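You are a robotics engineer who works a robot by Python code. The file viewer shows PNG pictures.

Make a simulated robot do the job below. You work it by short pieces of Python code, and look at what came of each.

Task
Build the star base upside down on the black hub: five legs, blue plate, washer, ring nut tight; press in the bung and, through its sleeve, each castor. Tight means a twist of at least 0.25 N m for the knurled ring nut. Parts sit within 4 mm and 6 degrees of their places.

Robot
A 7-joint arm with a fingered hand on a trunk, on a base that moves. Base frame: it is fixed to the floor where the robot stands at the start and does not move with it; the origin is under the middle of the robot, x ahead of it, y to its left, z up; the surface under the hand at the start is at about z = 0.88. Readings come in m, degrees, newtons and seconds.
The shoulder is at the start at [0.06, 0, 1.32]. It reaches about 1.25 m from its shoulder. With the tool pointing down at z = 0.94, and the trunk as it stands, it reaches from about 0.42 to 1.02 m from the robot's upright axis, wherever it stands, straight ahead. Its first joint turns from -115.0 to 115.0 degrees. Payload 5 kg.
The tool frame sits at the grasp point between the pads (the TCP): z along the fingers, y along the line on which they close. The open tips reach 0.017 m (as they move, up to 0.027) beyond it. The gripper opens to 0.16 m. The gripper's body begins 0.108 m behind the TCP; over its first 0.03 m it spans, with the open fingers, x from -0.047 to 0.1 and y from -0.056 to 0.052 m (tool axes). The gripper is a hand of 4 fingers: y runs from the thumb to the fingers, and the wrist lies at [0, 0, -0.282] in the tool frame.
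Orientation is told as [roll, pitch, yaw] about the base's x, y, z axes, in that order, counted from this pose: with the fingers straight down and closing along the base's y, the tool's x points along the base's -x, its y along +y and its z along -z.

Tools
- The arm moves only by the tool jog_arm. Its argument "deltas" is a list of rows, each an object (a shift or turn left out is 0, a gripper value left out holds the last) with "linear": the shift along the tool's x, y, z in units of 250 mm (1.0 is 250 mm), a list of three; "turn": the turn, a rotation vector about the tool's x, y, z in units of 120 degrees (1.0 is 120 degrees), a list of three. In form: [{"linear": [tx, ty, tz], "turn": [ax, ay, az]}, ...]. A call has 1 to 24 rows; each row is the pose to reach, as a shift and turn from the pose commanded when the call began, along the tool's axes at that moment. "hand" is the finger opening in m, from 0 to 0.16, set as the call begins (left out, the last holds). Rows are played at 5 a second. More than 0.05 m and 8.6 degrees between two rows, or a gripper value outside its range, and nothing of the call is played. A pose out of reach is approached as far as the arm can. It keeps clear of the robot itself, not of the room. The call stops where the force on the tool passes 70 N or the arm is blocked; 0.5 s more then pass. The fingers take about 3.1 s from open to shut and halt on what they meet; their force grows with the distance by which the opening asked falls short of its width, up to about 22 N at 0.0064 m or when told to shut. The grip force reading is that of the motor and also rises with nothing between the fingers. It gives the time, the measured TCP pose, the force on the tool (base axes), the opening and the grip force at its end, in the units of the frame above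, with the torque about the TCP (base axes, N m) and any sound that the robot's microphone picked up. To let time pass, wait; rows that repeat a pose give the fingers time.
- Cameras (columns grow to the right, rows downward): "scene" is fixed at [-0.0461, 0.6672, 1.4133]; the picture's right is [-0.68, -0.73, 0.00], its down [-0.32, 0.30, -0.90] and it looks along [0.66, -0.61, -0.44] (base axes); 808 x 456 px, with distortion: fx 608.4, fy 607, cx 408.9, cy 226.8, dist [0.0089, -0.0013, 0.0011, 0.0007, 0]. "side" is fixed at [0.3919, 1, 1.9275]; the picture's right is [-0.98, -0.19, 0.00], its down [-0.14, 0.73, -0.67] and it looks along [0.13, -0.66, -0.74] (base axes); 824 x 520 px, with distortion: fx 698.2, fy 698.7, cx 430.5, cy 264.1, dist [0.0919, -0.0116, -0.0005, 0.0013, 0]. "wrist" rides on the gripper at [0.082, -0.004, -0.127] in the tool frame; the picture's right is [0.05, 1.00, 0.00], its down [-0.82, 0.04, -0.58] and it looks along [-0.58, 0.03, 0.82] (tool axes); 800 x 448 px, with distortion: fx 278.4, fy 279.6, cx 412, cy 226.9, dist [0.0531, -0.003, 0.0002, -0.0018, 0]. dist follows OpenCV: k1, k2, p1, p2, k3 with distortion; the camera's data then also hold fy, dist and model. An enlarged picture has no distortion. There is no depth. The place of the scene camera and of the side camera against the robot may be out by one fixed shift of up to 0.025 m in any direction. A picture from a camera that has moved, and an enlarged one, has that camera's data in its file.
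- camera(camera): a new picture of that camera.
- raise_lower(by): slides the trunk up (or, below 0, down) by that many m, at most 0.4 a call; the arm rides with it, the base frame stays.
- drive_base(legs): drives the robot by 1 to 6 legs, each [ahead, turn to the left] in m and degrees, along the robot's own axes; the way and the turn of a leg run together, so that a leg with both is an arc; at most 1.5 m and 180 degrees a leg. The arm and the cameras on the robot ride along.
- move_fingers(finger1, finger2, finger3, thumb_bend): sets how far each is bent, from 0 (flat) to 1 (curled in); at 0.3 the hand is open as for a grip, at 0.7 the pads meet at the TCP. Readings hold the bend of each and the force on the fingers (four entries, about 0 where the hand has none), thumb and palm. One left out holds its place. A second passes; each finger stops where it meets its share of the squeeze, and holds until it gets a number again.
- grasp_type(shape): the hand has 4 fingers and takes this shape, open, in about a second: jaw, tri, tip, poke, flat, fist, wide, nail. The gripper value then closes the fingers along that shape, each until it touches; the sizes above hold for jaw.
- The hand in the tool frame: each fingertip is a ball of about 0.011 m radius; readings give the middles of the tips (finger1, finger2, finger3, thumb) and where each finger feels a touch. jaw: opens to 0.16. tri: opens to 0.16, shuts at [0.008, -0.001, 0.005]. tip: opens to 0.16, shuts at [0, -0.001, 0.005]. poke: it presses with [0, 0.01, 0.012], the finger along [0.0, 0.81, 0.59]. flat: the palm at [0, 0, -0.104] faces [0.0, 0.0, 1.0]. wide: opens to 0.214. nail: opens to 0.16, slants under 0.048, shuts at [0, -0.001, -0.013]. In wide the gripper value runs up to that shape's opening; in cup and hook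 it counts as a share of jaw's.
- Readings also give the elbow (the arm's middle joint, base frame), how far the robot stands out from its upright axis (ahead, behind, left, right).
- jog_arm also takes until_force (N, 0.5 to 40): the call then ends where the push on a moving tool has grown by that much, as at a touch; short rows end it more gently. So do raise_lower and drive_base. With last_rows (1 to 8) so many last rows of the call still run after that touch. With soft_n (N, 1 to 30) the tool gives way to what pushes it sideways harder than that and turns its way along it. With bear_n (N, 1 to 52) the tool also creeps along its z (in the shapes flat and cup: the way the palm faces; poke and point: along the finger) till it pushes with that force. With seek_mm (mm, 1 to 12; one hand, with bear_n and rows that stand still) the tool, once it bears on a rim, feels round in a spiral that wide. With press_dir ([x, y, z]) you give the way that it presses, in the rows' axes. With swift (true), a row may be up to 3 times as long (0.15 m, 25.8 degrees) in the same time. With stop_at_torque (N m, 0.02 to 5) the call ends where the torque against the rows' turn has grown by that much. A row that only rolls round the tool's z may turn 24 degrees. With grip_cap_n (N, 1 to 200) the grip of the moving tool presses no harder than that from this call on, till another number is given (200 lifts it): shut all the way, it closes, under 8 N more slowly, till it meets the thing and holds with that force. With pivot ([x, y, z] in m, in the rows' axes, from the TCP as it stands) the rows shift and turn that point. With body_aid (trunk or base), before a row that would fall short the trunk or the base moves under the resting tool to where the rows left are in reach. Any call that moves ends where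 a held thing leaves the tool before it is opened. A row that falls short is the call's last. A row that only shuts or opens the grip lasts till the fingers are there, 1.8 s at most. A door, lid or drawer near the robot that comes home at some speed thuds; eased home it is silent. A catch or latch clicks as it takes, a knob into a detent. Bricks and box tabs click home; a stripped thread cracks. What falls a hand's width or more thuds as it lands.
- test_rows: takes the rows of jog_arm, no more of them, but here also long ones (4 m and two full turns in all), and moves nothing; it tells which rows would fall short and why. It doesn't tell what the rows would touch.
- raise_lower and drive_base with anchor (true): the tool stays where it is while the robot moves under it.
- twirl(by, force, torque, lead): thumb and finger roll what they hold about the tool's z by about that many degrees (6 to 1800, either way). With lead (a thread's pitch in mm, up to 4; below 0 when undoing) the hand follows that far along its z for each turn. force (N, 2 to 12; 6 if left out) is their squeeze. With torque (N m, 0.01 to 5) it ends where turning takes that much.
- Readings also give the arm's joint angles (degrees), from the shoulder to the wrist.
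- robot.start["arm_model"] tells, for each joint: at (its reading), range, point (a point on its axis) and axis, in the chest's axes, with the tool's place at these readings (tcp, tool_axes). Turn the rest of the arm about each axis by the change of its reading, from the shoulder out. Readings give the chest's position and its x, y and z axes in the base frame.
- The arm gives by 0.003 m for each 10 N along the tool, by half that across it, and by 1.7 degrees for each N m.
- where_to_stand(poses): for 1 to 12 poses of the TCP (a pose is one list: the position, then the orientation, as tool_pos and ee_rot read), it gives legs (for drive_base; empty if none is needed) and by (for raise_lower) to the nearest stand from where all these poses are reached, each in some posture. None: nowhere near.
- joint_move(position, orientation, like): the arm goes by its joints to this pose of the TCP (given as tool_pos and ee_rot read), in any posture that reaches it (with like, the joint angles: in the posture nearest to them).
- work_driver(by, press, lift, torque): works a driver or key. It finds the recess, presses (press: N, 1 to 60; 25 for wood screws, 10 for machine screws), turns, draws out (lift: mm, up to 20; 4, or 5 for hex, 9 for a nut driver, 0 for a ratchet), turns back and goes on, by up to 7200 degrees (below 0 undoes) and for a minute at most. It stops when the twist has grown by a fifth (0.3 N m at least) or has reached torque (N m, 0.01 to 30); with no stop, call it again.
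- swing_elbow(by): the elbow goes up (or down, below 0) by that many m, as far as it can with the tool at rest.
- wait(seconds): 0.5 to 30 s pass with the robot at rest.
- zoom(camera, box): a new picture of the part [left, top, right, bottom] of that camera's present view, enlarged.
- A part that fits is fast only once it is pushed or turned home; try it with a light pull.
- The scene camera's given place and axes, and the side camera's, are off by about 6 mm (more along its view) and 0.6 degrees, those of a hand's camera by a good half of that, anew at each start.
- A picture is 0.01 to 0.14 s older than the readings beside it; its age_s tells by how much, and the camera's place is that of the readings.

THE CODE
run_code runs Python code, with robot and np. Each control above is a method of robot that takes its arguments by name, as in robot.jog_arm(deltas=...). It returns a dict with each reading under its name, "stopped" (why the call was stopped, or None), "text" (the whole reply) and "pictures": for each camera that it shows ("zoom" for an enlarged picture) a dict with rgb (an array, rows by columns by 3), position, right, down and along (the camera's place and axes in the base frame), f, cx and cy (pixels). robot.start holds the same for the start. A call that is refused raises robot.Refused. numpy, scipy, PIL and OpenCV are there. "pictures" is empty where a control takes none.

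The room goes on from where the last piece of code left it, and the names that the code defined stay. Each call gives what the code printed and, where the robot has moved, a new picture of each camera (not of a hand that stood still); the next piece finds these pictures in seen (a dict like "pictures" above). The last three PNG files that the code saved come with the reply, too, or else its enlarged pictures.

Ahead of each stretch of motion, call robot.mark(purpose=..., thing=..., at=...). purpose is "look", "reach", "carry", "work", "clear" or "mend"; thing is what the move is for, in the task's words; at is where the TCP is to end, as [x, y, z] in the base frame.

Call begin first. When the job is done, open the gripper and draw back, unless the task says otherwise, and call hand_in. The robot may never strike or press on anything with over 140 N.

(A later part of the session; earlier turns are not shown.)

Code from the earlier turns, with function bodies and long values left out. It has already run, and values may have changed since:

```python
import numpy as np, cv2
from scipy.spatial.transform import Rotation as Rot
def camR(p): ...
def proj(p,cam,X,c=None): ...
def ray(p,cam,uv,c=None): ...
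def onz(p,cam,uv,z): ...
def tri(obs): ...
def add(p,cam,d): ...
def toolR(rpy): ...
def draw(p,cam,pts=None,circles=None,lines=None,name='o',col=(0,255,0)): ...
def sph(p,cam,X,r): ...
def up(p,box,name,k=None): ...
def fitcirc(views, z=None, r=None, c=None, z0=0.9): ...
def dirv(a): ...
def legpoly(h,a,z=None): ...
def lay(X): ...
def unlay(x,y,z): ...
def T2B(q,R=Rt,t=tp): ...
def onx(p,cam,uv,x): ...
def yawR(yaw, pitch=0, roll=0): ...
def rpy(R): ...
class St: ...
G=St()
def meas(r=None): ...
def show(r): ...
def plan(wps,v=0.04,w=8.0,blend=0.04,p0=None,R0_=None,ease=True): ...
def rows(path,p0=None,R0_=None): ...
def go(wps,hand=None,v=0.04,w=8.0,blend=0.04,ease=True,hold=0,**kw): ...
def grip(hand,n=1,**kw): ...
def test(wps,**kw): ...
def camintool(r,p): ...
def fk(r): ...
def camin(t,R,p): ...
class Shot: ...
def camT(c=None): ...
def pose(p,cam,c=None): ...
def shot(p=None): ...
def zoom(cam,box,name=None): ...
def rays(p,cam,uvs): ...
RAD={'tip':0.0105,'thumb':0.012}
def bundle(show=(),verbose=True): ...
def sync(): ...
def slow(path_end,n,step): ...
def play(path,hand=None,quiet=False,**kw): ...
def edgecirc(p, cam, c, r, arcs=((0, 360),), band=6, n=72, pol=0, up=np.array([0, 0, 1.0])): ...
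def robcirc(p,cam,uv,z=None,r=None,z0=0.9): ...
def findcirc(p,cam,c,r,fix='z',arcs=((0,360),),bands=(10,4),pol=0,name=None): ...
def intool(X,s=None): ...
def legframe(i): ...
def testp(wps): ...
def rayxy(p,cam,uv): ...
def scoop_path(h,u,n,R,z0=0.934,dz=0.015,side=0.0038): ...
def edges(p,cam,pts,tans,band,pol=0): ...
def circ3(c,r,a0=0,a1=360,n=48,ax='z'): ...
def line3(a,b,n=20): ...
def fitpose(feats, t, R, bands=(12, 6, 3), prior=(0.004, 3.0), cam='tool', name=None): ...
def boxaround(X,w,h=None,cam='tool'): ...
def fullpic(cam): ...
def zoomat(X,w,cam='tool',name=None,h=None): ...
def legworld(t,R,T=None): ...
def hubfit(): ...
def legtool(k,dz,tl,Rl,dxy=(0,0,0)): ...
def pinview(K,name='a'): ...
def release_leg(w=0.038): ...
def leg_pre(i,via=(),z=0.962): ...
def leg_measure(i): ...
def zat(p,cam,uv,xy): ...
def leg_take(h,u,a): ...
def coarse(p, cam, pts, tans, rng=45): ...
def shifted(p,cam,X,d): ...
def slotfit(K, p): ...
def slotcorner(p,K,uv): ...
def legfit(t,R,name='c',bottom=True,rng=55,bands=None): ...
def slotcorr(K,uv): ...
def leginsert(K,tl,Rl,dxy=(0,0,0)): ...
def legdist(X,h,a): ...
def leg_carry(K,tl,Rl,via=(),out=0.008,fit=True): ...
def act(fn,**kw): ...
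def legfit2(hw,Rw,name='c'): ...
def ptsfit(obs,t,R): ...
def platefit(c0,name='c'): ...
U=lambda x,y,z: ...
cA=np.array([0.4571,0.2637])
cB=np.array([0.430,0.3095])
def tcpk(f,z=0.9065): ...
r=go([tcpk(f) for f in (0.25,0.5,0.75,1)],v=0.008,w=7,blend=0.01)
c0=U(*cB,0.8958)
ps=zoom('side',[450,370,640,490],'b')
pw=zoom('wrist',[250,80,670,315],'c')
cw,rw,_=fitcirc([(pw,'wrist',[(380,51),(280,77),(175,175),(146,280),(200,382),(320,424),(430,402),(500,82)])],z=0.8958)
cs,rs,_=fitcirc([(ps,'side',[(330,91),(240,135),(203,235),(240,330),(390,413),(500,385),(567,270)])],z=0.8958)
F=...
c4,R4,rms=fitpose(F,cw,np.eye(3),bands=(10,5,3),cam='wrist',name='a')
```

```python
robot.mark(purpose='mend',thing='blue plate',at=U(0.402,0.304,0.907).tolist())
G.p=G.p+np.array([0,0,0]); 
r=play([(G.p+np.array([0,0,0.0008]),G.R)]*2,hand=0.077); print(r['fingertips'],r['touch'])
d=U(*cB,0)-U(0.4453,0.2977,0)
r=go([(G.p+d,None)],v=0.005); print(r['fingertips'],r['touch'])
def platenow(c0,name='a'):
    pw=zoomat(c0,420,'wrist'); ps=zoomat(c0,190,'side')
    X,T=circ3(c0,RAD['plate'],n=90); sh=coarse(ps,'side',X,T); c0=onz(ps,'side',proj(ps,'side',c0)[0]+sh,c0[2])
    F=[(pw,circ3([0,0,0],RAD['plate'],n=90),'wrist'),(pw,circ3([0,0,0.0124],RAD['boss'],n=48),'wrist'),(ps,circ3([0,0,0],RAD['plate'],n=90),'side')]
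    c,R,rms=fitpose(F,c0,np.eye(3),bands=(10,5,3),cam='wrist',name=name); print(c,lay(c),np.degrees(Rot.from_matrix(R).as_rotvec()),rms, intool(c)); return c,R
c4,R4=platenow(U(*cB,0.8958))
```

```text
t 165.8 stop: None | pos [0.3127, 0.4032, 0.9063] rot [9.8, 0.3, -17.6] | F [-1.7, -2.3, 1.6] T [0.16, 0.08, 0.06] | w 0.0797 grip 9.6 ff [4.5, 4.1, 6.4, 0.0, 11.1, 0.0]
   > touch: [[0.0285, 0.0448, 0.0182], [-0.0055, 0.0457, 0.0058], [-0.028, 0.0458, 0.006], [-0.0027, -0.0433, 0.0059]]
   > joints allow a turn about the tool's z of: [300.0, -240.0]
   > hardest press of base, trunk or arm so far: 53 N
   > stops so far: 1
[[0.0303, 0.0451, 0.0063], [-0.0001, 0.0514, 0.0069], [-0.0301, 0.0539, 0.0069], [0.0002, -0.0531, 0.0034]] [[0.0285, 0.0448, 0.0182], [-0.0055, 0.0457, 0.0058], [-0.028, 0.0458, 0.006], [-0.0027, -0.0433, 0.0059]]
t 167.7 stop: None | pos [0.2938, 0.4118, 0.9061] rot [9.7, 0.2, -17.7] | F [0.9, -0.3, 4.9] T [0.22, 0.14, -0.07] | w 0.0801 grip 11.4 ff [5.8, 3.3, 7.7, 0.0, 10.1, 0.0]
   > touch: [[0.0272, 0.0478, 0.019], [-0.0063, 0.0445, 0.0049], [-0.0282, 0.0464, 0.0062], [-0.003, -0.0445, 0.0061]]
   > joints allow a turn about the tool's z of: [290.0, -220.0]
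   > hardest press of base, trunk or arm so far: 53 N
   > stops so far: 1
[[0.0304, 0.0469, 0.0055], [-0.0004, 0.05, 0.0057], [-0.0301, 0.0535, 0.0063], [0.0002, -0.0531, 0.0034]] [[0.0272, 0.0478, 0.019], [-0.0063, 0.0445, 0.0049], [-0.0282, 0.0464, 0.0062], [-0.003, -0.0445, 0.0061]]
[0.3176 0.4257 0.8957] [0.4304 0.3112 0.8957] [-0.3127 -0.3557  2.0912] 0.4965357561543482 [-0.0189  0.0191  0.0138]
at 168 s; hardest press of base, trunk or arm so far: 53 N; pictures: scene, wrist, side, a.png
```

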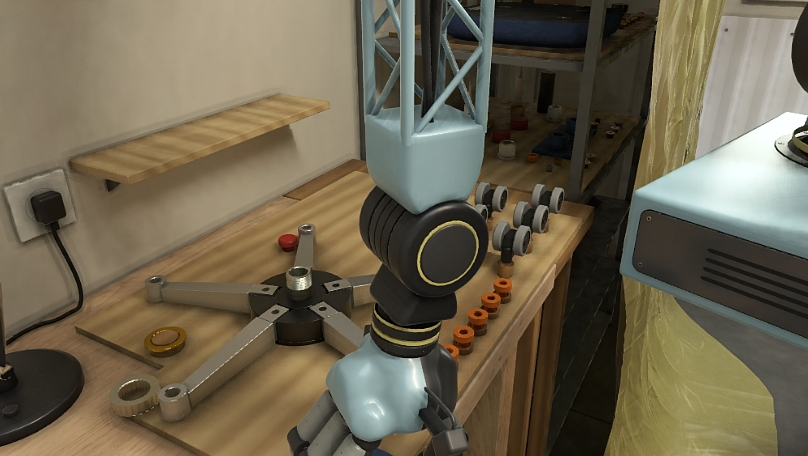

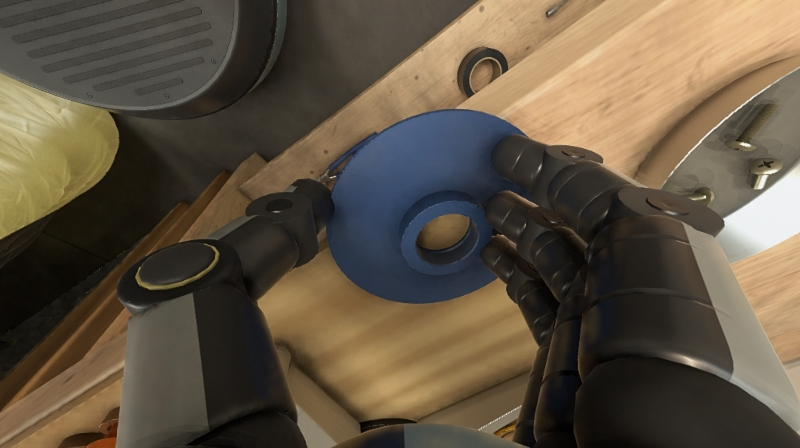

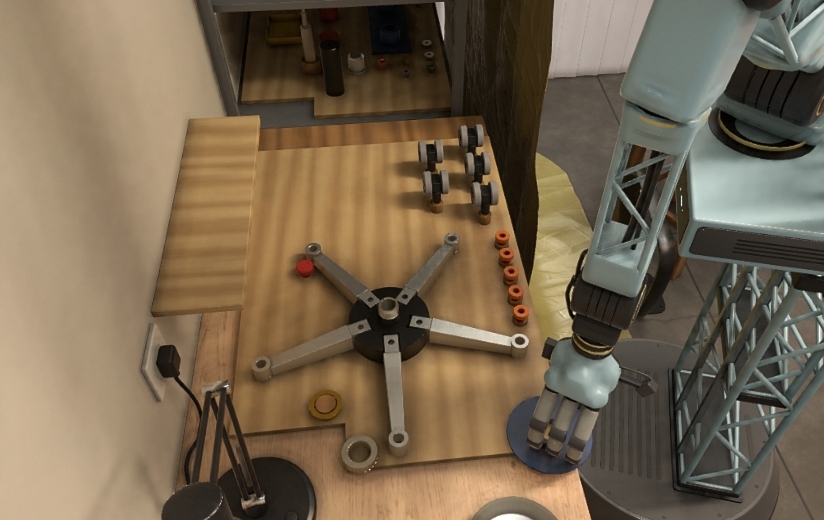

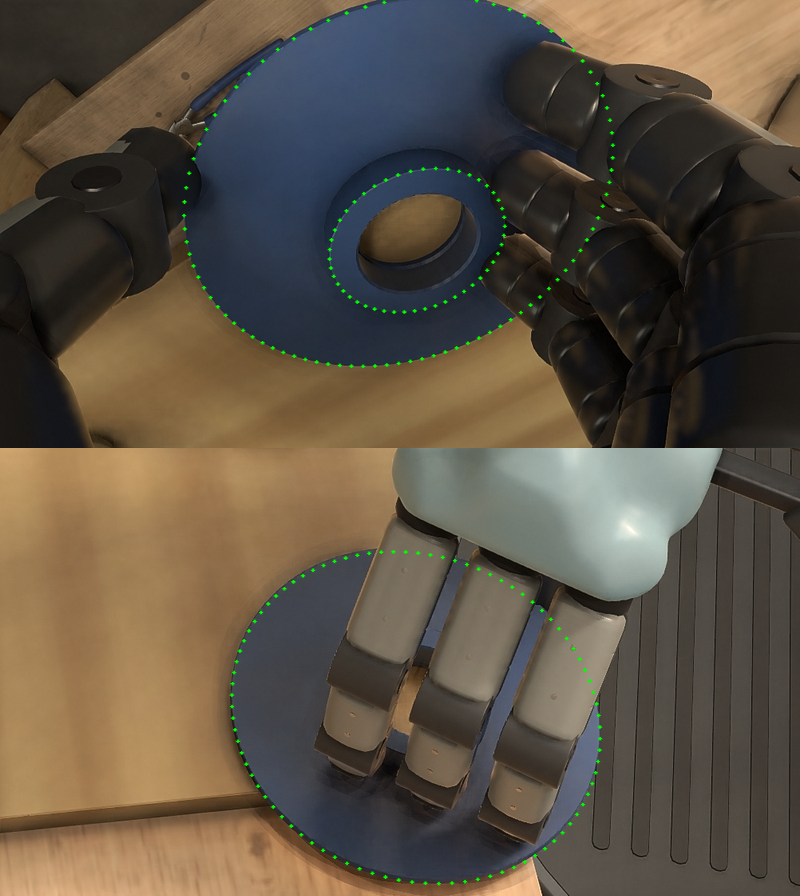

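```python
u=dirv(72.4); Rd=yawR(-17.6,0,-1.1)
cP=c4.copy()
tg=np.r_[(cP+0.003*u)[:2],0.9015]
robot.mark(purpose='reach',thing='blue plate',at=[tg[0],tg[1],0.899])
sync(); p0=G.p.copy()
w1=p0+(tg-p0)*0.15; w1[2]=0.913
w2=p0+(tg-p0)*0.85; w2[2]=0.919
w3=tg.copy(); w3[2]=0.914
path=[(p0+np.array([0,0,0.0005]),G.R)]+plan([(w1,yawR(-17.6,0,-7)),(w2,Rd),(w3,Rd),(tg,Rd)],v=0.005,w=3,blend=0.005)
print(len(path))
r=play(path,hand=0.152); print(r['fingertips'],r['touch'],r['bend'])
c5,R5=platenow(cP)
```

```text
13
t 172.7 stop: None | pos [0.3193, 0.4289, 0.9019] rot [1.3, 0.3, -17.8] | F [1.0, 0.0, -0.1] T [-0.01, -0.02, -0.02] | w 0.1541 grip 0.0 ff [0.0, 0.0, 0.1, 0.0, 0.1, 0.1]
   > joints allow a turn about the tool's z of: [260.0, -230.0]
   > hardest press of base, trunk or arm so far: 53 N
   > stops so far: 1
Traceback (most recent call last):
  File "code96", line 11, in <module>
    r=play(path,hand=0.152); print(r['fingertips'],r['touch'],r['bend'])
                                                   ~^^^^^^^^^
KeyError: 'touch'
at 173 s; hardest press of base, trunk or arm so far: 53 N; pictures: scene, wrist, side
```

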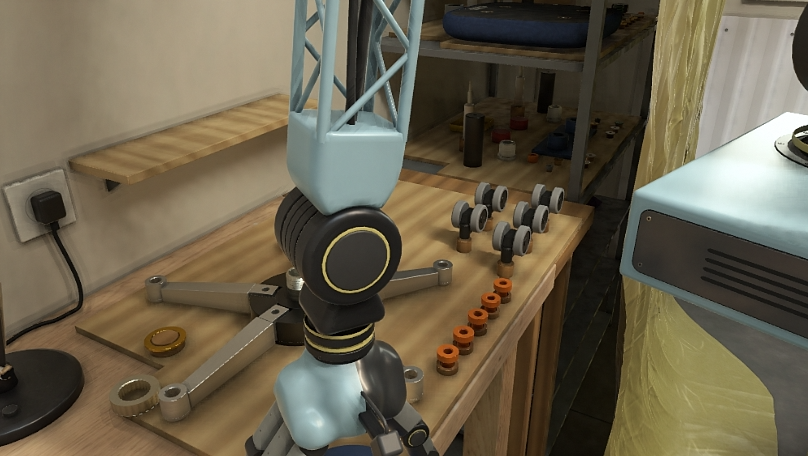

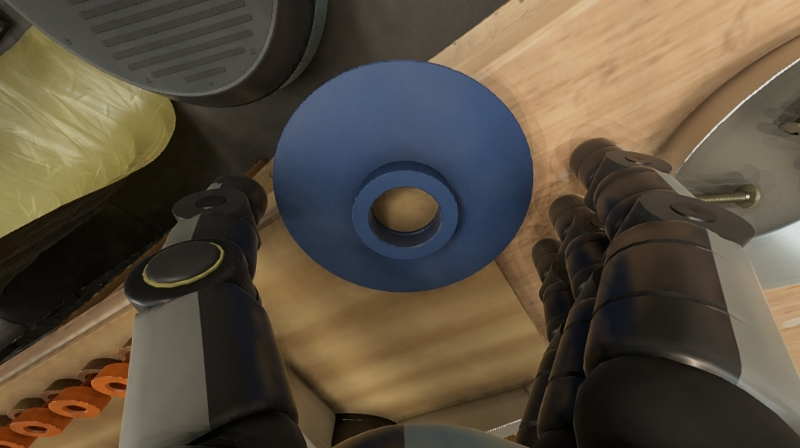

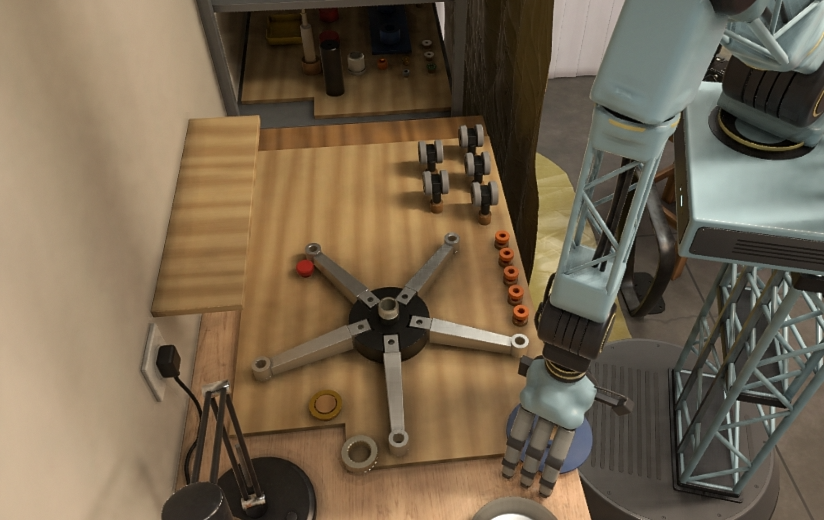

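```python
print(G.r['fingertips'],G.r['bend'])
c5,R5=platenow(cP)
t,R=shot().T()
for f in G.r['fingertips']: print(lay(t+R@np.array(f)))
zoom('side',[490,440,590,505],'b')
```

```text
[[0.0294, 0.0859, 0.0069], [0.0, 0.0877, 0.007], [-0.0303, 0.0873, 0.0066], [-0.0001, -0.0891, 0.0053]] [0.32, 0.32, 0.32, 0.32]
[0.3182 0.4253 0.8966] [0.4308 0.3106 0.8966] [ 0.0226 -0.118   2.1026] 0.39856563362040665 [ 0.0003 -0.0039  0.0058]
[0.4586 0.4008 0.8977]
[0.4837 0.3854 0.8975]
[0.5083 0.3676 0.8977]
[0.3821 0.2407 0.8952]
at 173 s; hardest press of base, trunk or arm so far: 53 N; pictures: a.png, b.png
```

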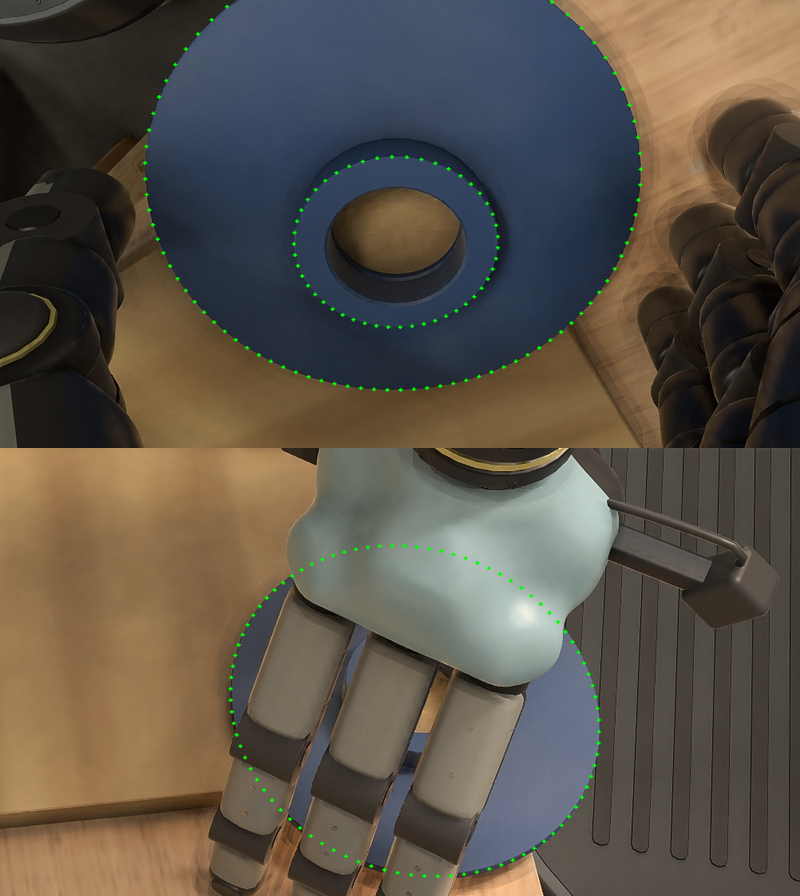

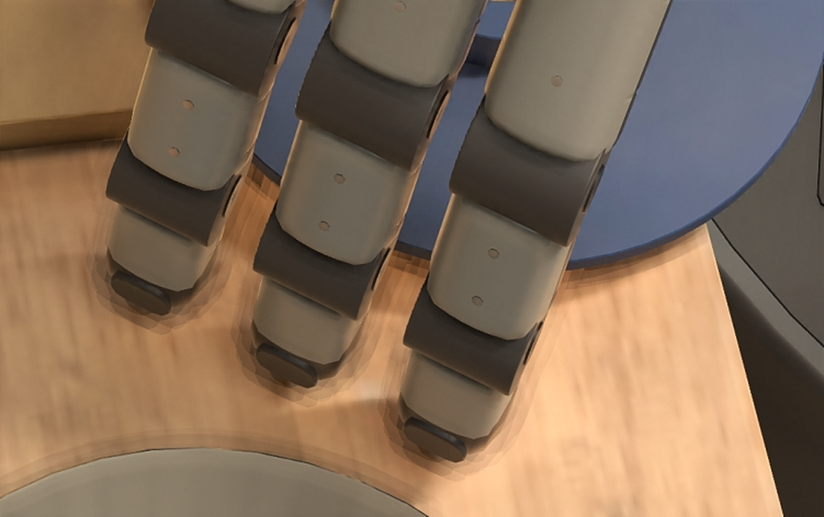

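```python
Rd=yawR(-17.6,0,-0.4)
r=go([(G.p+np.array([0,0,-0.0038]),Rd)],v=0.0015,until_force=3)
r=grip(0.120,n=2); print(r['fingertips'],r.get('touch'))
c5,R5=platenow(cP)
```

```text
t 173.9 stop: None | pos [0.3179, 0.4283, 0.8984] rot [0.6, 0.0, -17.7] | F [0.1, 0.0, -1.1] T [-0.01, -0.01, 0.01] | w 0.1541 grip 0.1 ff [0.0, 0.0, 0.0, 0.0, 0.0, 0.1]
   > joints allow a turn about the tool's z of: [250.0, -230.0]
   > hardest press of base, trunk or arm so far: 53 N
   > stops so far: 1
t 175.8 stop: None | pos [0.3183, 0.4283, 0.8968] rot [0.8, 0.0, -17.6] | F [0.5, 1.2, -0.2] T [0.03, -0.02, 0.0] | w 0.1201 grip 7.7 ff [5.0, 7.0, 4.2, 0.0, 14.3, 0.1]
   > mean force: [0.07, 0.12, -0.01]
   > touch: [[0.0267, 0.0603, 0.0057], [-0.0012, 0.0642, 0.0066], [-0.0278, 0.0624, 0.0106], [0.0015, -0.0687, 0.0018]]
   > joints allow a turn about the tool's z of: [250.0, -230.0]
   > hardest press of base, trunk or arm so far: 53 N
   > stops so far: 1
[[0.0302, 0.0685, 0.0059], [0.0004, 0.0729, 0.0065], [-0.0303, 0.0672, 0.007], [0.0001, -0.0777, 0.0043]] [[0.0267, 0.0603, 0.0057], [-0.0012, 0.0642, 0.0066], [-0.0278, 0.0624, 0.0106], [0.0015, -0.0687, 0.0018]]
[0.318  0.4265 0.896 ] [0.431  0.3119 0.896 ] [-0.023  -0.242   0.3195] 0.35225861109330026 [ 0.0001 -0.0017  0.0018]
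at 176 s; hardest press of base, trunk or arm so far: 53 N; pictures: scene, wrist, side, a.png
```

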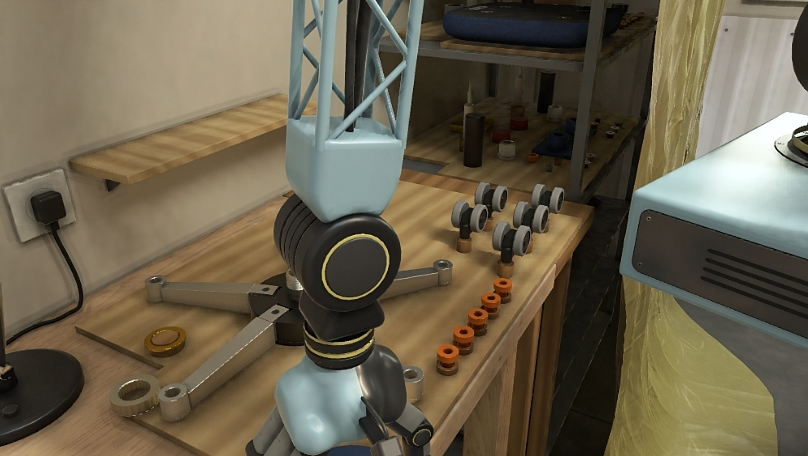

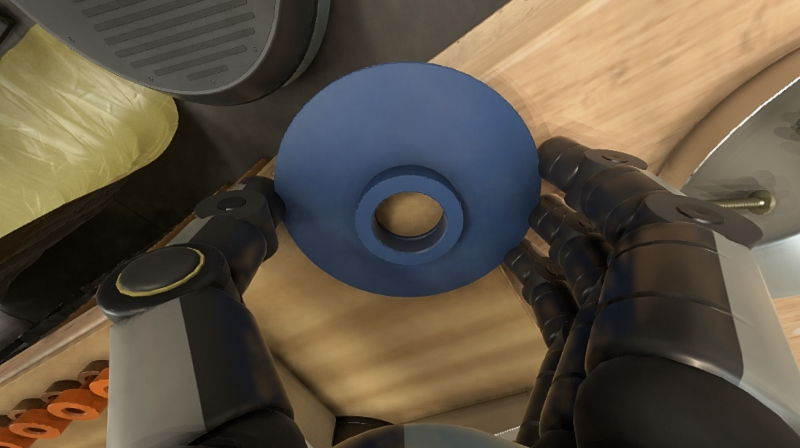

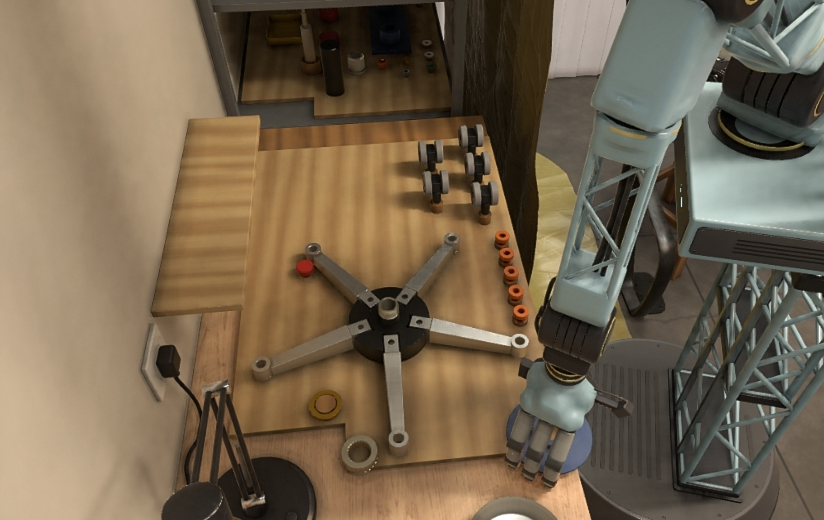

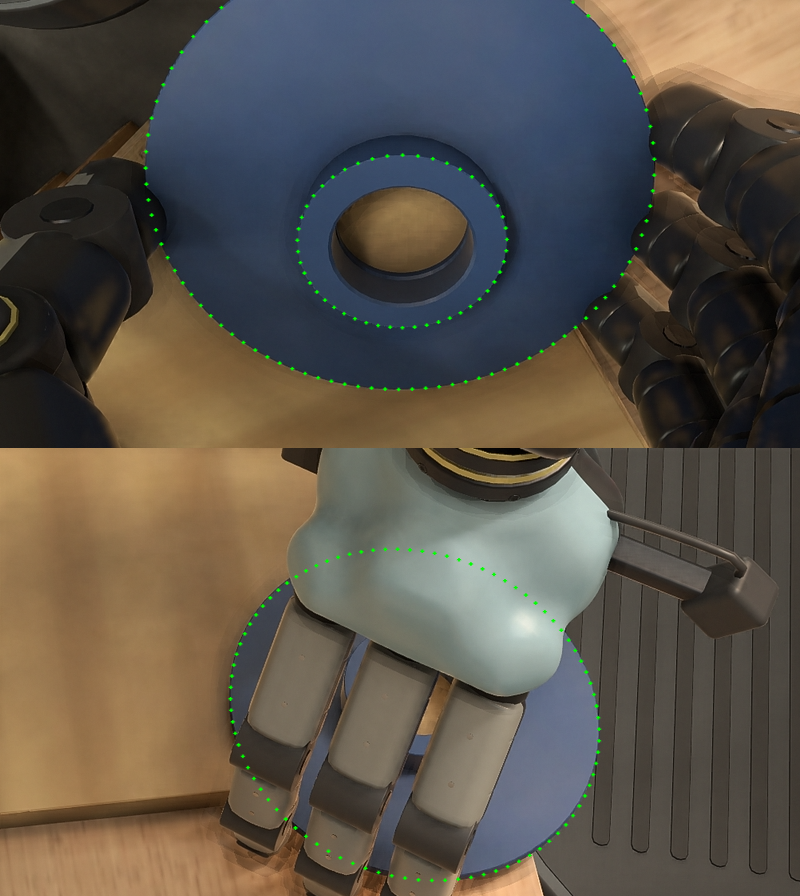

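```python
robot.mark(purpose='carry',thing='blue plate',at=[0.617,0.278,0.95])
path=[(G.p+np.array([0,0,z]),G.R) for z in (0.0015,0.004,0.008,0.014,0.02,0.025)]
r=play(path); print(r['fingertips'],r.get('touch'))
def plateintool(t0,R0_,name='a'):
    pw=zoomat(t0,420,'tool')
    F=[(pw,circ3([0,0,0],RAD['plate'],n=90)),(pw,circ3([0,0,0.0124],RAD['boss'],n=48))]
    t,R,rms=fitpose(F,t0.copy(),R0_.copy(),bands=(12,6,3),cam='tool',name=name); print(t,'axis',R[:,2],rms); return t,R
tp,Rp=plateintool(intool(c5),shot().T()[1].T)
```

```text
t 177.5 stop: stopped in row 6: the held thing left the tool; the commanded pose is now the measured one | pos [0.3202, 0.4278, 0.9167] rot [0.7, 0.1, -17.8] | F [-0.4, -0.9, 0.0] T [0.02, -0.02, -0.02] | w 0.1188 grip 0.0 ff [0.0, 0.0, 0.0, 0.1, 0.0, 0.0]
   > joints allow a turn about the tool's z of: [250.0, -230.0]
   > hardest press of base, trunk or arm so far: 53 N
   > stops so far: 1
   > stopped in row 6: the held thing left the tool; the commanded pose is now the measured one
[[0.0306, 0.0698, 0.0071], [0.0003, 0.07, 0.0063], [-0.03, 0.07, 0.0065], [-0.0003, -0.0727, 0.0038]] None
[ 0.0011 -0.004   0.0204] axis [ 0.0035  0.0102 -0.9999] 0.21915802608962826
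at 178 s; hardest press of base, trunk or arm so far: 53 N; pictures: scene, wrist, side, a.png
```

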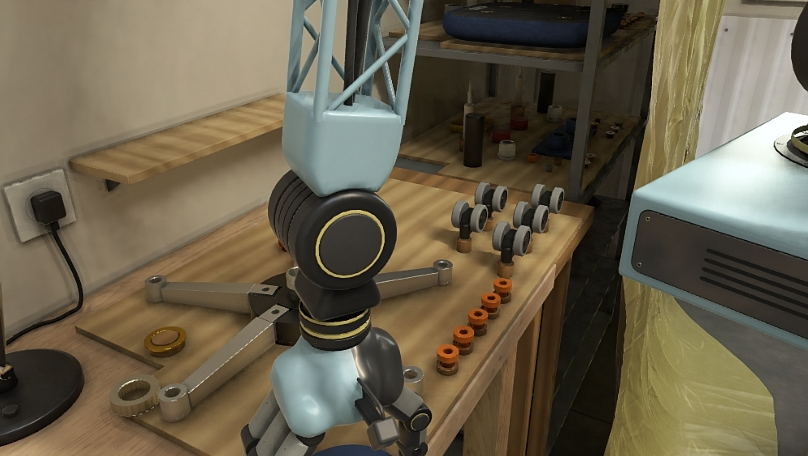

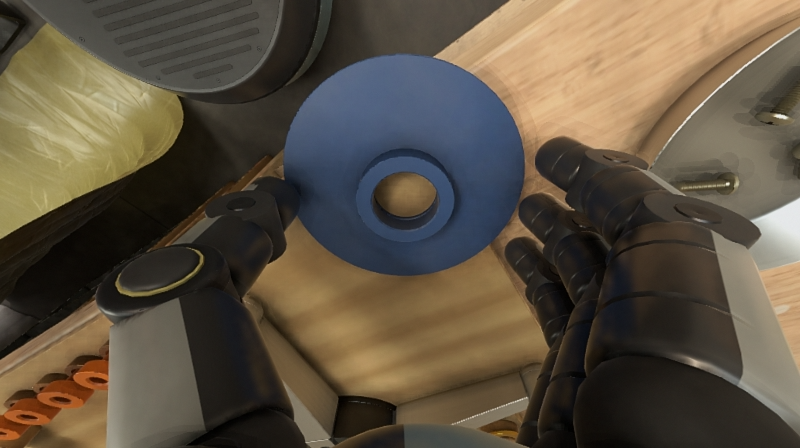

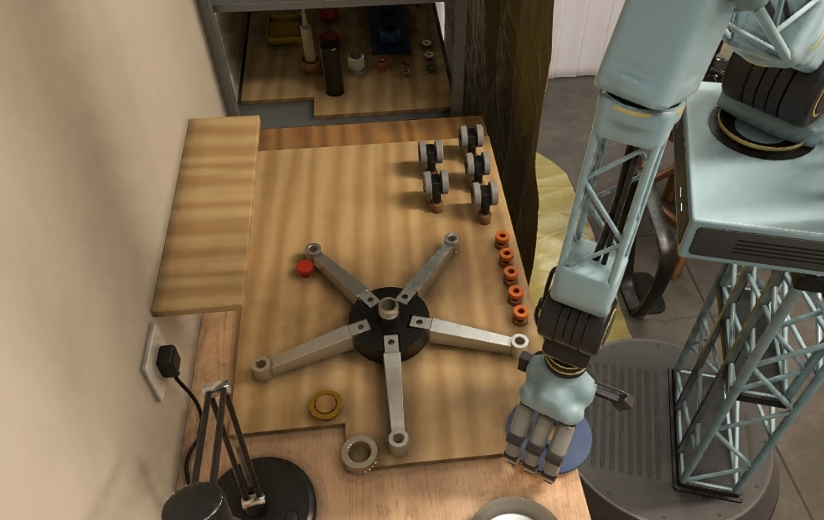

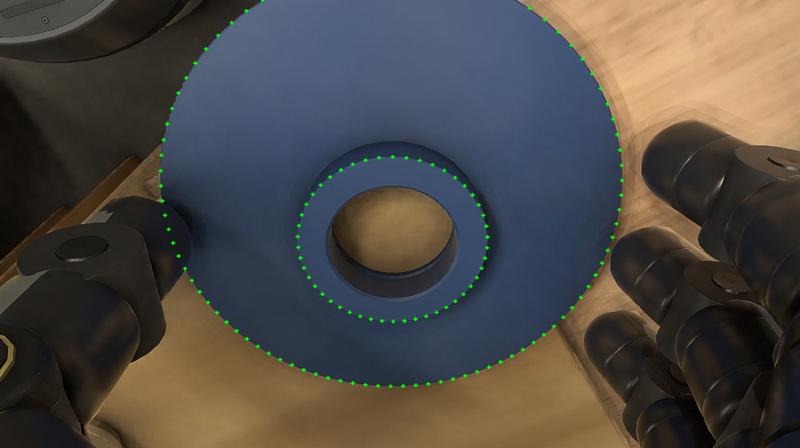

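```python
for i,(p,R,r) in enumerate(G.log):
    print(i,'%.1f'%r['t'],r['tool_pos'],r['ee_rot'],'F',r['wrist_force'],r.get('mean force',''),'w',r['width'],'g',r['grip_force'],r['finger forces'],r['shape'],(r['stopped'] or '')[:50])
```

```text
, 3.4, 0.1, 5.3, 0.0] jaw 
17 35.2 [0.6053, 0.5272, 0.9109] [0.8, -0.2, 17.3] F [0.5, -0.1, 0.0]  w 0.0399 g 5.4 [2.1, 0.0, 4.0, 0.0, 5.2, 0.0] jaw 
18 37.3 [0.6052, 0.5274, 0.9106] [0.7, -0.2, 17.3] F [-0.2, 0.6, 0.0] [0.5, -0.2, 0.35] w 0.071 g 0.1 [0.0, 0.0, 0.0, 0.0, 0.0, 0.1] jaw 
19 42.2 [0.745, -0.0276, 1.0081] [3.1, 0.2, 106.3] F [0.2, -0.3, -0.6]  w 0.031 g 0.1 [0.0, 0.0, 0.0, 0.1, 0.0, 0.0] jaw stopped in row 18: the arm was blocked (forearm on
20 45.5 [0.7416, 0.0011, 1.005] [3.7, 0.2, 15.1] F [-0.7, 0.3, -0.1]  w 0.0382 g 0.1 [0.0, 0.1, 0.1, 0.0, 0.0, 0.0] jaw 
21 48.7 [0.7504, -0.0678, 0.9613] [3.5, 0.2, -72.4] F [0.1, 0.1, 0.5]  w 0.0382 g 0.1 [0.0, 0.0, 0.0, 0.1, 0.1, 0.0] jaw 
22 51.5 [0.733, -0.0728, 0.9175] [3.5, 0.2, -72.3] F [0.1, 0.3, -0.5]  w 0.0391 g 0.0 [0.0, 0.1, 0.3, 0.0, 0.0, 0.0] jaw 
23 53.0 [0.7331, -0.0728, 0.917] [3.5, 0.2, -72.3] F [-0.6, -0.7, -0.7] [0.43, 0.12, 0.07] w 0.0249 g 21.9 [7.1, 4.3, 6.1, 0.0, 17.4, 0.0] jaw 
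24 56.3 [0.7198, 0.1973, 0.9572] [4.7, 0.2, -39.0] F [0.4, -0.5, -2.0] [0.32, -0.04, -2.95] w 0.025 g 21.8 [7.0, 5.0, 6.0, 0.1, 18.1, 0.1] jaw 
25 59.7 [0.7184, 0.1978, 0.9177] [4.6, -0.2, -39.0] F [1.1, 0.2, -1.0]  w 0.0249 g 21.9 [7.5, 4.9, 5.8, 0.0, 17.2, 0.0] jaw stopped in row 14: the force on the tool changed b
26 61.2 [0.7177, 0.1955, 0.9159] [4.6, -0.3, -39.0] F [-0.4, 0.4, -0.1] [0.32, 0.49, 0.27] w 0.0382 g 0.0 [0.1, 0.0, 0.0, 0.1, 0.0, 0.1] jaw 
27 63.9 [0.8012, -0.0535, 0.961] [3.4, -0.1, -72.1] F [-0.2, -0.5, 1.0]  w 0.0383 g 0.0 [0.1, 0.1, 0.0, 0.1, 0.0, 0.1] jaw 
28 66.6 [0.7881, -0.0542, 0.919] [3.4, -0.2, -72.6] F [0.2, 0.2, 0.9]  w 0.0383 g 0.1 [0.2, 0.3, 0.5, 0.0, 0.0, 0.0] jaw 
29 68.9 [0.7882, -0.0543, 0.9195] [3.3, -0.1, -72.5] F [-0.2, 0.7, 0.0] [0.18, 0.06, 0.13] w 0.0245 g 22.1 [6.9, 5.1, 6.8, 0.1, 18.7, 0.0] jaw 
30 73.0 [0.7234, 0.3491, 0.9627] [4.7, 0.8, 33.0] F [0.1, -0.3, -3.6]  w 0.0242 g 21.5 [6.7, 4.7, 6.4, 0.0, 18.0, 0.0] jaw 
31 76.1 [0.7222, 0.3469, 0.9198] [5.4, 0.0, 34.1] F [-0.4, 0.2, -1.3]  w 0.0248 g 22.0 [7.1, 5.5, 6.7, 0.0, 18.8, 0.0] jaw stopped in row 13: the force on the tool changed b
32 77.6 [0.723, 0.3447, 0.92] [5.4, 0.0, 34.0] F [0.4, 0.0, 0.3] [-0.05, 0.65, -0.06] w 0.0413 g 0.0 [0.0, 0.0, 0.0, 0.0, 0.1, 0.0] jaw 
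33 81.5 [0.8542, -0.0329, 0.9634] [3.3, -0.1, -72.2] F [-0.3, 0.1, -0.5]  w 0.0394 g 0.0 [0.1, 0.0, 0.0, 0.1, 0.0, 0.0] jaw 
34 84.4 [0.8416, -0.039, 0.9186] [3.4, -0.1, -72.7] F [1.1, -0.1, 0.6]  w 0.0394 g 0.0 [0.2, 0.2, 0.6, 0.0, 0.0, 0.1] jaw 
35 86.0 [0.8415, -0.0386, 0.9175] [3.5, 0.0, -72.6] F [0.0, 0.7, 0.3] [0.34, -0.05, 0.22] w 0.0232 g 22.0 [6.5, 6.5, 5.5, 0.0, 18.6, 0.1] jaw 
36 91.0 [0.4842, 0.2819, 0.9557] [5.1, -0.3, 176.5] F [0.6, -0.4, -2.9]  w 0.023 g 22.2 [6.9, 6.8, 5.7, 0.0, 19.4, 0.0] jaw 
37 92.8 [0.4893, 0.2844, 0.9388] [5.3, -0.1, 176.1] F [-2.6, -0.6, -1.8]  w 0.023 g 21.8 [6.9, 7.0, 5.9, 0.0, 19.1, 0.0] jaw stopped in row 7: the force on the tool changed by
38 94.5 [0.4874, 0.2841, 0.9527] [5.7, -7.0, 176.7] F [0.7, 0.9, -3.0]  w 0.0228 g 22.2 [6.6, 6.8, 5.9, 0.1, 19.3, 0.1] jaw 
39 98.1 [0.4866, 0.2834, 0.9175] [3.8, -7.0, 176.6] F [0.0, 0.0, -1.4]  w 0.0227 g 21.8 [7.3, 7.1, 5.7, 0.0, 20.1, 0.0] jaw stopped in row 15: the force on the tool changed b
40 101.0 [0.4871, 0.2815, 0.9156] [3.8, -7.1, 176.6] F [-0.4, 0.0, 0.4] [-0.05, -0.08, 0.22] w 0.0409 g 0.0 [0.0, 0.0, 0.1, 0.1, 0.0, 0.0] jaw 
41 105.3 [0.8479, 0.0062, 0.9632] [-0.1, 0.0, -72.2] F [1.1, 0.7, 0.1]  w 0.1303 g 0.0 [0.0, 0.1, 0.0, 0.1, 0.0, 0.0] jaw 
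42 107.0 [0.8521, 0.0078, 0.9453] [0.1, 0.0, -72.4] F [0.2, -0.2, 1.3]  w 0.1303 g 0.1 [0.1, 0.0, 1.1, 0.0, 0.0, 0.0] jaw stopped in row 5: the force on the tool changed by
43 108.5 [0.8496, 0.0074, 0.943] [0.8, -0.1, -72.2] F [0.0, 0.7, 2.6]  w 0.1313 g 0.0 [0.0, 0.0, 2.8, 0.0, 0.1, 0.0] jaw stopped in row 5: the force on the tool changed by
44 110.9 [0.8252, -0.0009, 0.9272] [0.0, -0.2, -72.2] F [0.1, 0.4, 0.5]  w 0.1302 g 0.0 [0.1, 0.1, 0.7, 0.0, 0.1, 0.0] jaw 
45 112.5 [0.8435, -0.0349, 0.9199] [-0.1, -0.2, -72.2] F [-0.3, 0.3, -0.5]  w 0.1307 g 0.2 [0.1, 0.1, 0.1, 0.0, 0.1, 0.1] jaw 
46 118.6 [0.8438, -0.0346, 0.9199] [0.0, -0.2, -72.2] F [1.0, 0.3, 1.1]  w 0.0362 g 0.1 [0.0, 0.0, 0.7, 0.0, 0.0, 0.0] jaw stopped in row 5: the held thing left the tool; th
47 120.2 [0.8458, -0.0417, 0.919] [3.5, 0.1, -65.2] F [-0.3, 0.9, -0.2]  w 0.0368 g 0.0 [0.0, 0.0, 0.1, 0.0, 0.1, 0.1] jaw 
48 121.7 [0.846, -0.0437, 0.9184] [3.7, 0.1, -65.3] F [0.1, 0.3, 0.0] [0.37, 0.6, 0.25] w 0.0223 g 22.2 [7.6, 6.8, 6.9, 0.1, 21.1, 0.0] jaw 
49 124.9 [0.5767, 0.1521, 0.955] [3.9, -0.2, -111.7] F [-0.2, 0.0, -2.3]  w 0.0218 g 22.3 [7.2, 6.6, 6.7, 0.0, 20.5, 0.0] jaw 
50 128.4 [0.5774, 0.1537, 0.9181] [4.2, -0.2, -111.6] F [-0.3, 0.0, -2.7]  w 0.0219 g 21.9 [6.9, 6.6, 7.0, 0.1, 21.0, 0.0] jaw stopped in row 15: the force on the tool changed b
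51 129.7 [0.577, 0.1532, 0.9179] [4.1, -0.3, -111.7] F [-0.1, -0.1, -0.2] [0.08, -0.2, -0.59] w 0.0891 g 0.0 [0.1, 0.0, 0.1, 0.0, 0.0, 0.1] fingers 
52 132.8 [0.8715, -0.0319, 0.9562] [3.4, 0.1, -72.7] F [0.1, 0.1, 0.5]  w 0.1269 g 0.1 [0.0, 0.1, 0.0, 0.0, 0.0, 0.1] fingers 
53 135.9 [0.8602, -0.0326, 0.917] [3.4, 0.1, -72.5] F [0.6, 0.6, 0.7]  w 0.1289 g 0.5 [0.1, 0.9, 0.2, 0.1, 0.0, 0.0] fingers 
54 137.2 [0.8602, -0.033, 0.9168] [3.4, 0.1, -72.6] F [1.0, 0.1, 0.9] [0.85, 0.49, 0.77] w 0.0918 g 0.1 [0.4, 0.3, 0.2, 0.1, 0.0, 0.1] fingers 
55 137.8 [0.8601, -0.0329, 0.9165] [3.2, 0.1, -72.5] F [0.0, 0.4, 0.1] [1.17, 0.42, 0.24] w 0.0742 g 0.7 [0.7, 0.0, 0.1, 0.1, 0.2, 0.0] fingers 
56 139.4 [0.8676, -0.0315, 0.9181] [3.4, 0.0, -72.6] F [-0.6, 0.5, 1.0]  w 0.0244 g 22.0 [2.4, 6.2, 2.0, 0.0, 11.3, 0.1] jaw 
57 144.2 [0.5823, 0.404, 0.957] [3.8, 0.1, -74.2] F [0.4, -0.6, -2.9]  w 0.023 g 21.6 [5.1, 8.8, 4.3, 0.1, 18.1, 0.0] jaw 
58 145.1 [0.5819, 0.4083, 0.9581] [3.8, 0.1, -74.2] F [-0.8, 0.4, -2.9]  w 0.023 g 22.1 [4.8, 9.2, 4.1, 0.1, 18.3, 0.0] jaw 
59 148.2 [0.5833, 0.4082, 0.9271] [3.4, 0.4, -74.8] F [-1.4, -0.4, -2.4]  w 0.0227 g 21.7 [5.0, 9.8, 4.4, 0.1, 19.3, 0.0] jaw stopped in row 13: the force on the tool changed b
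60 150.2 [0.5831, 0.4083, 0.9271] [3.4, 0.5, -74.8] F [-0.3, -0.3, -0.5] [0.3, 0.01, 0.23] w 0.0406 g 0.1 [0.1, 0.0, 0.1, 0.0, 0.0, 0.0] jaw 
61 152.7 [0.3322, 0.3812, 0.9439] [9.5, 0.0, -72.7] F [-0.3, 0.0, -0.7]  w 0.1028 g 0.0 [0.1, 0.1, 0.0, 0.1, 0.1, 0.1] jaw 
62 156.0 [0.34, 0.3845, 0.9042] [9.5, 0.0, -72.7] F [-0.7, 1.3, 1.8]  w 0.1028 g 0.1 [0.0, 0.1, 0.8, 0.0, 0.0, 0.0] jaw stopped in row 11: the force on the tool changed b
63 157.3 [0.3358, 0.3813, 0.9042] [10.2, 0.2, -72.6] F [-2.7, -0.6, 5.6] [-1.01, -0.54, 3.47] w 0.083 g 13.1 [5.6, 9.3, 5.9, 0.0, 16.4, 0.0] jaw 
64 159.0 [0.3373, 0.3812, 0.9142] [9.4, 0.3, -72.6] F [0.2, 0.3, 2.9]  w 0.0817 g 2.3 [0.0, 1.8, 0.0, 0.0, 1.3, 0.0] jaw 
65 160.9 [0.339, 0.3832, 0.9056] [9.3, 0.3, -72.6] F [0.5, 0.2, 0.5]  w 0.0938 g 0.1 [0.1, 0.3, 0.1, 0.0, 0.1, 0.0] jaw 
66 162.0 [0.3368, 0.3841, 0.9062] [9.8, 0.2, -72.6] F [-1.8, -0.9, 1.9] [-0.92, -0.31, 1.11] w 0.0812 g 4.4 [2.8, 6.8, 3.0, 0.1, 7.8, 0.0] jaw 
67 164.7 [0.312, 0.4032, 0.9058] [9.7, 0.0, -17.7] F [0.0, -0.5, 0.1]  w 0.0843 g 1.4 [0.1, 0.8, 1.9, 0.0, 2.2, 0.1] jaw 
68 165.8 [0.3127, 0.4032, 0.9063] [9.8, 0.3, -17.6] F [-1.7, -2.3, 1.6]  w 0.0797 g 9.6 [4.5, 4.1, 6.4, 0.0, 11.1, 0.0] jaw 
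69 167.7 [0.2938, 0.4118, 0.9061] [9.7, 0.2, -17.7] F [0.9, -0.3, 4.9]  w 0.0801 g 11.4 [5.8, 3.3, 7.7, 0.0, 10.1, 0.0] jaw 
70 172.7 [0.3193, 0.4289, 0.9019] [1.3, 0.3, -17.8] F [1.0, 0.0, -0.1]  w 0.1541 g 0.0 [0.0, 0.0, 0.1, 0.0, 0.1, 0.1] jaw 
71 173.9 [0.3179, 0.4283, 0.8984] [0.6, 0.0, -17.7] F [0.1, 0.0, -1.1]  w 0.1541 g 0.1 [0.0, 0.0, 0.0, 0.0, 0.0, 0.1] jaw 
72 175.8 [0.3183, 0.4283, 0.8968] [0.8, 0.0, -17.6] F [0.5, 1.2, -0.2] [0.07, 0.12, -0.01] w 0.1201 g 7.7 [5.0, 7.0, 4.2, 0.0, 14.3, 0.1] jaw 
73 177.5 [0.3202, 0.4278, 0.9167] [0.7, 0.1, -17.8] F [-0.4, -0.9, 0.0]  w 0.1188 g 0.0 [0.0, 0.0, 0.0, 0.1, 0.0, 0.0] jaw stopped in row 6: the held thing left the tool; th
at 178 s; hardest press of base, trunk or arm so far: 53 N; pictures: none, as the robot has not moved
```

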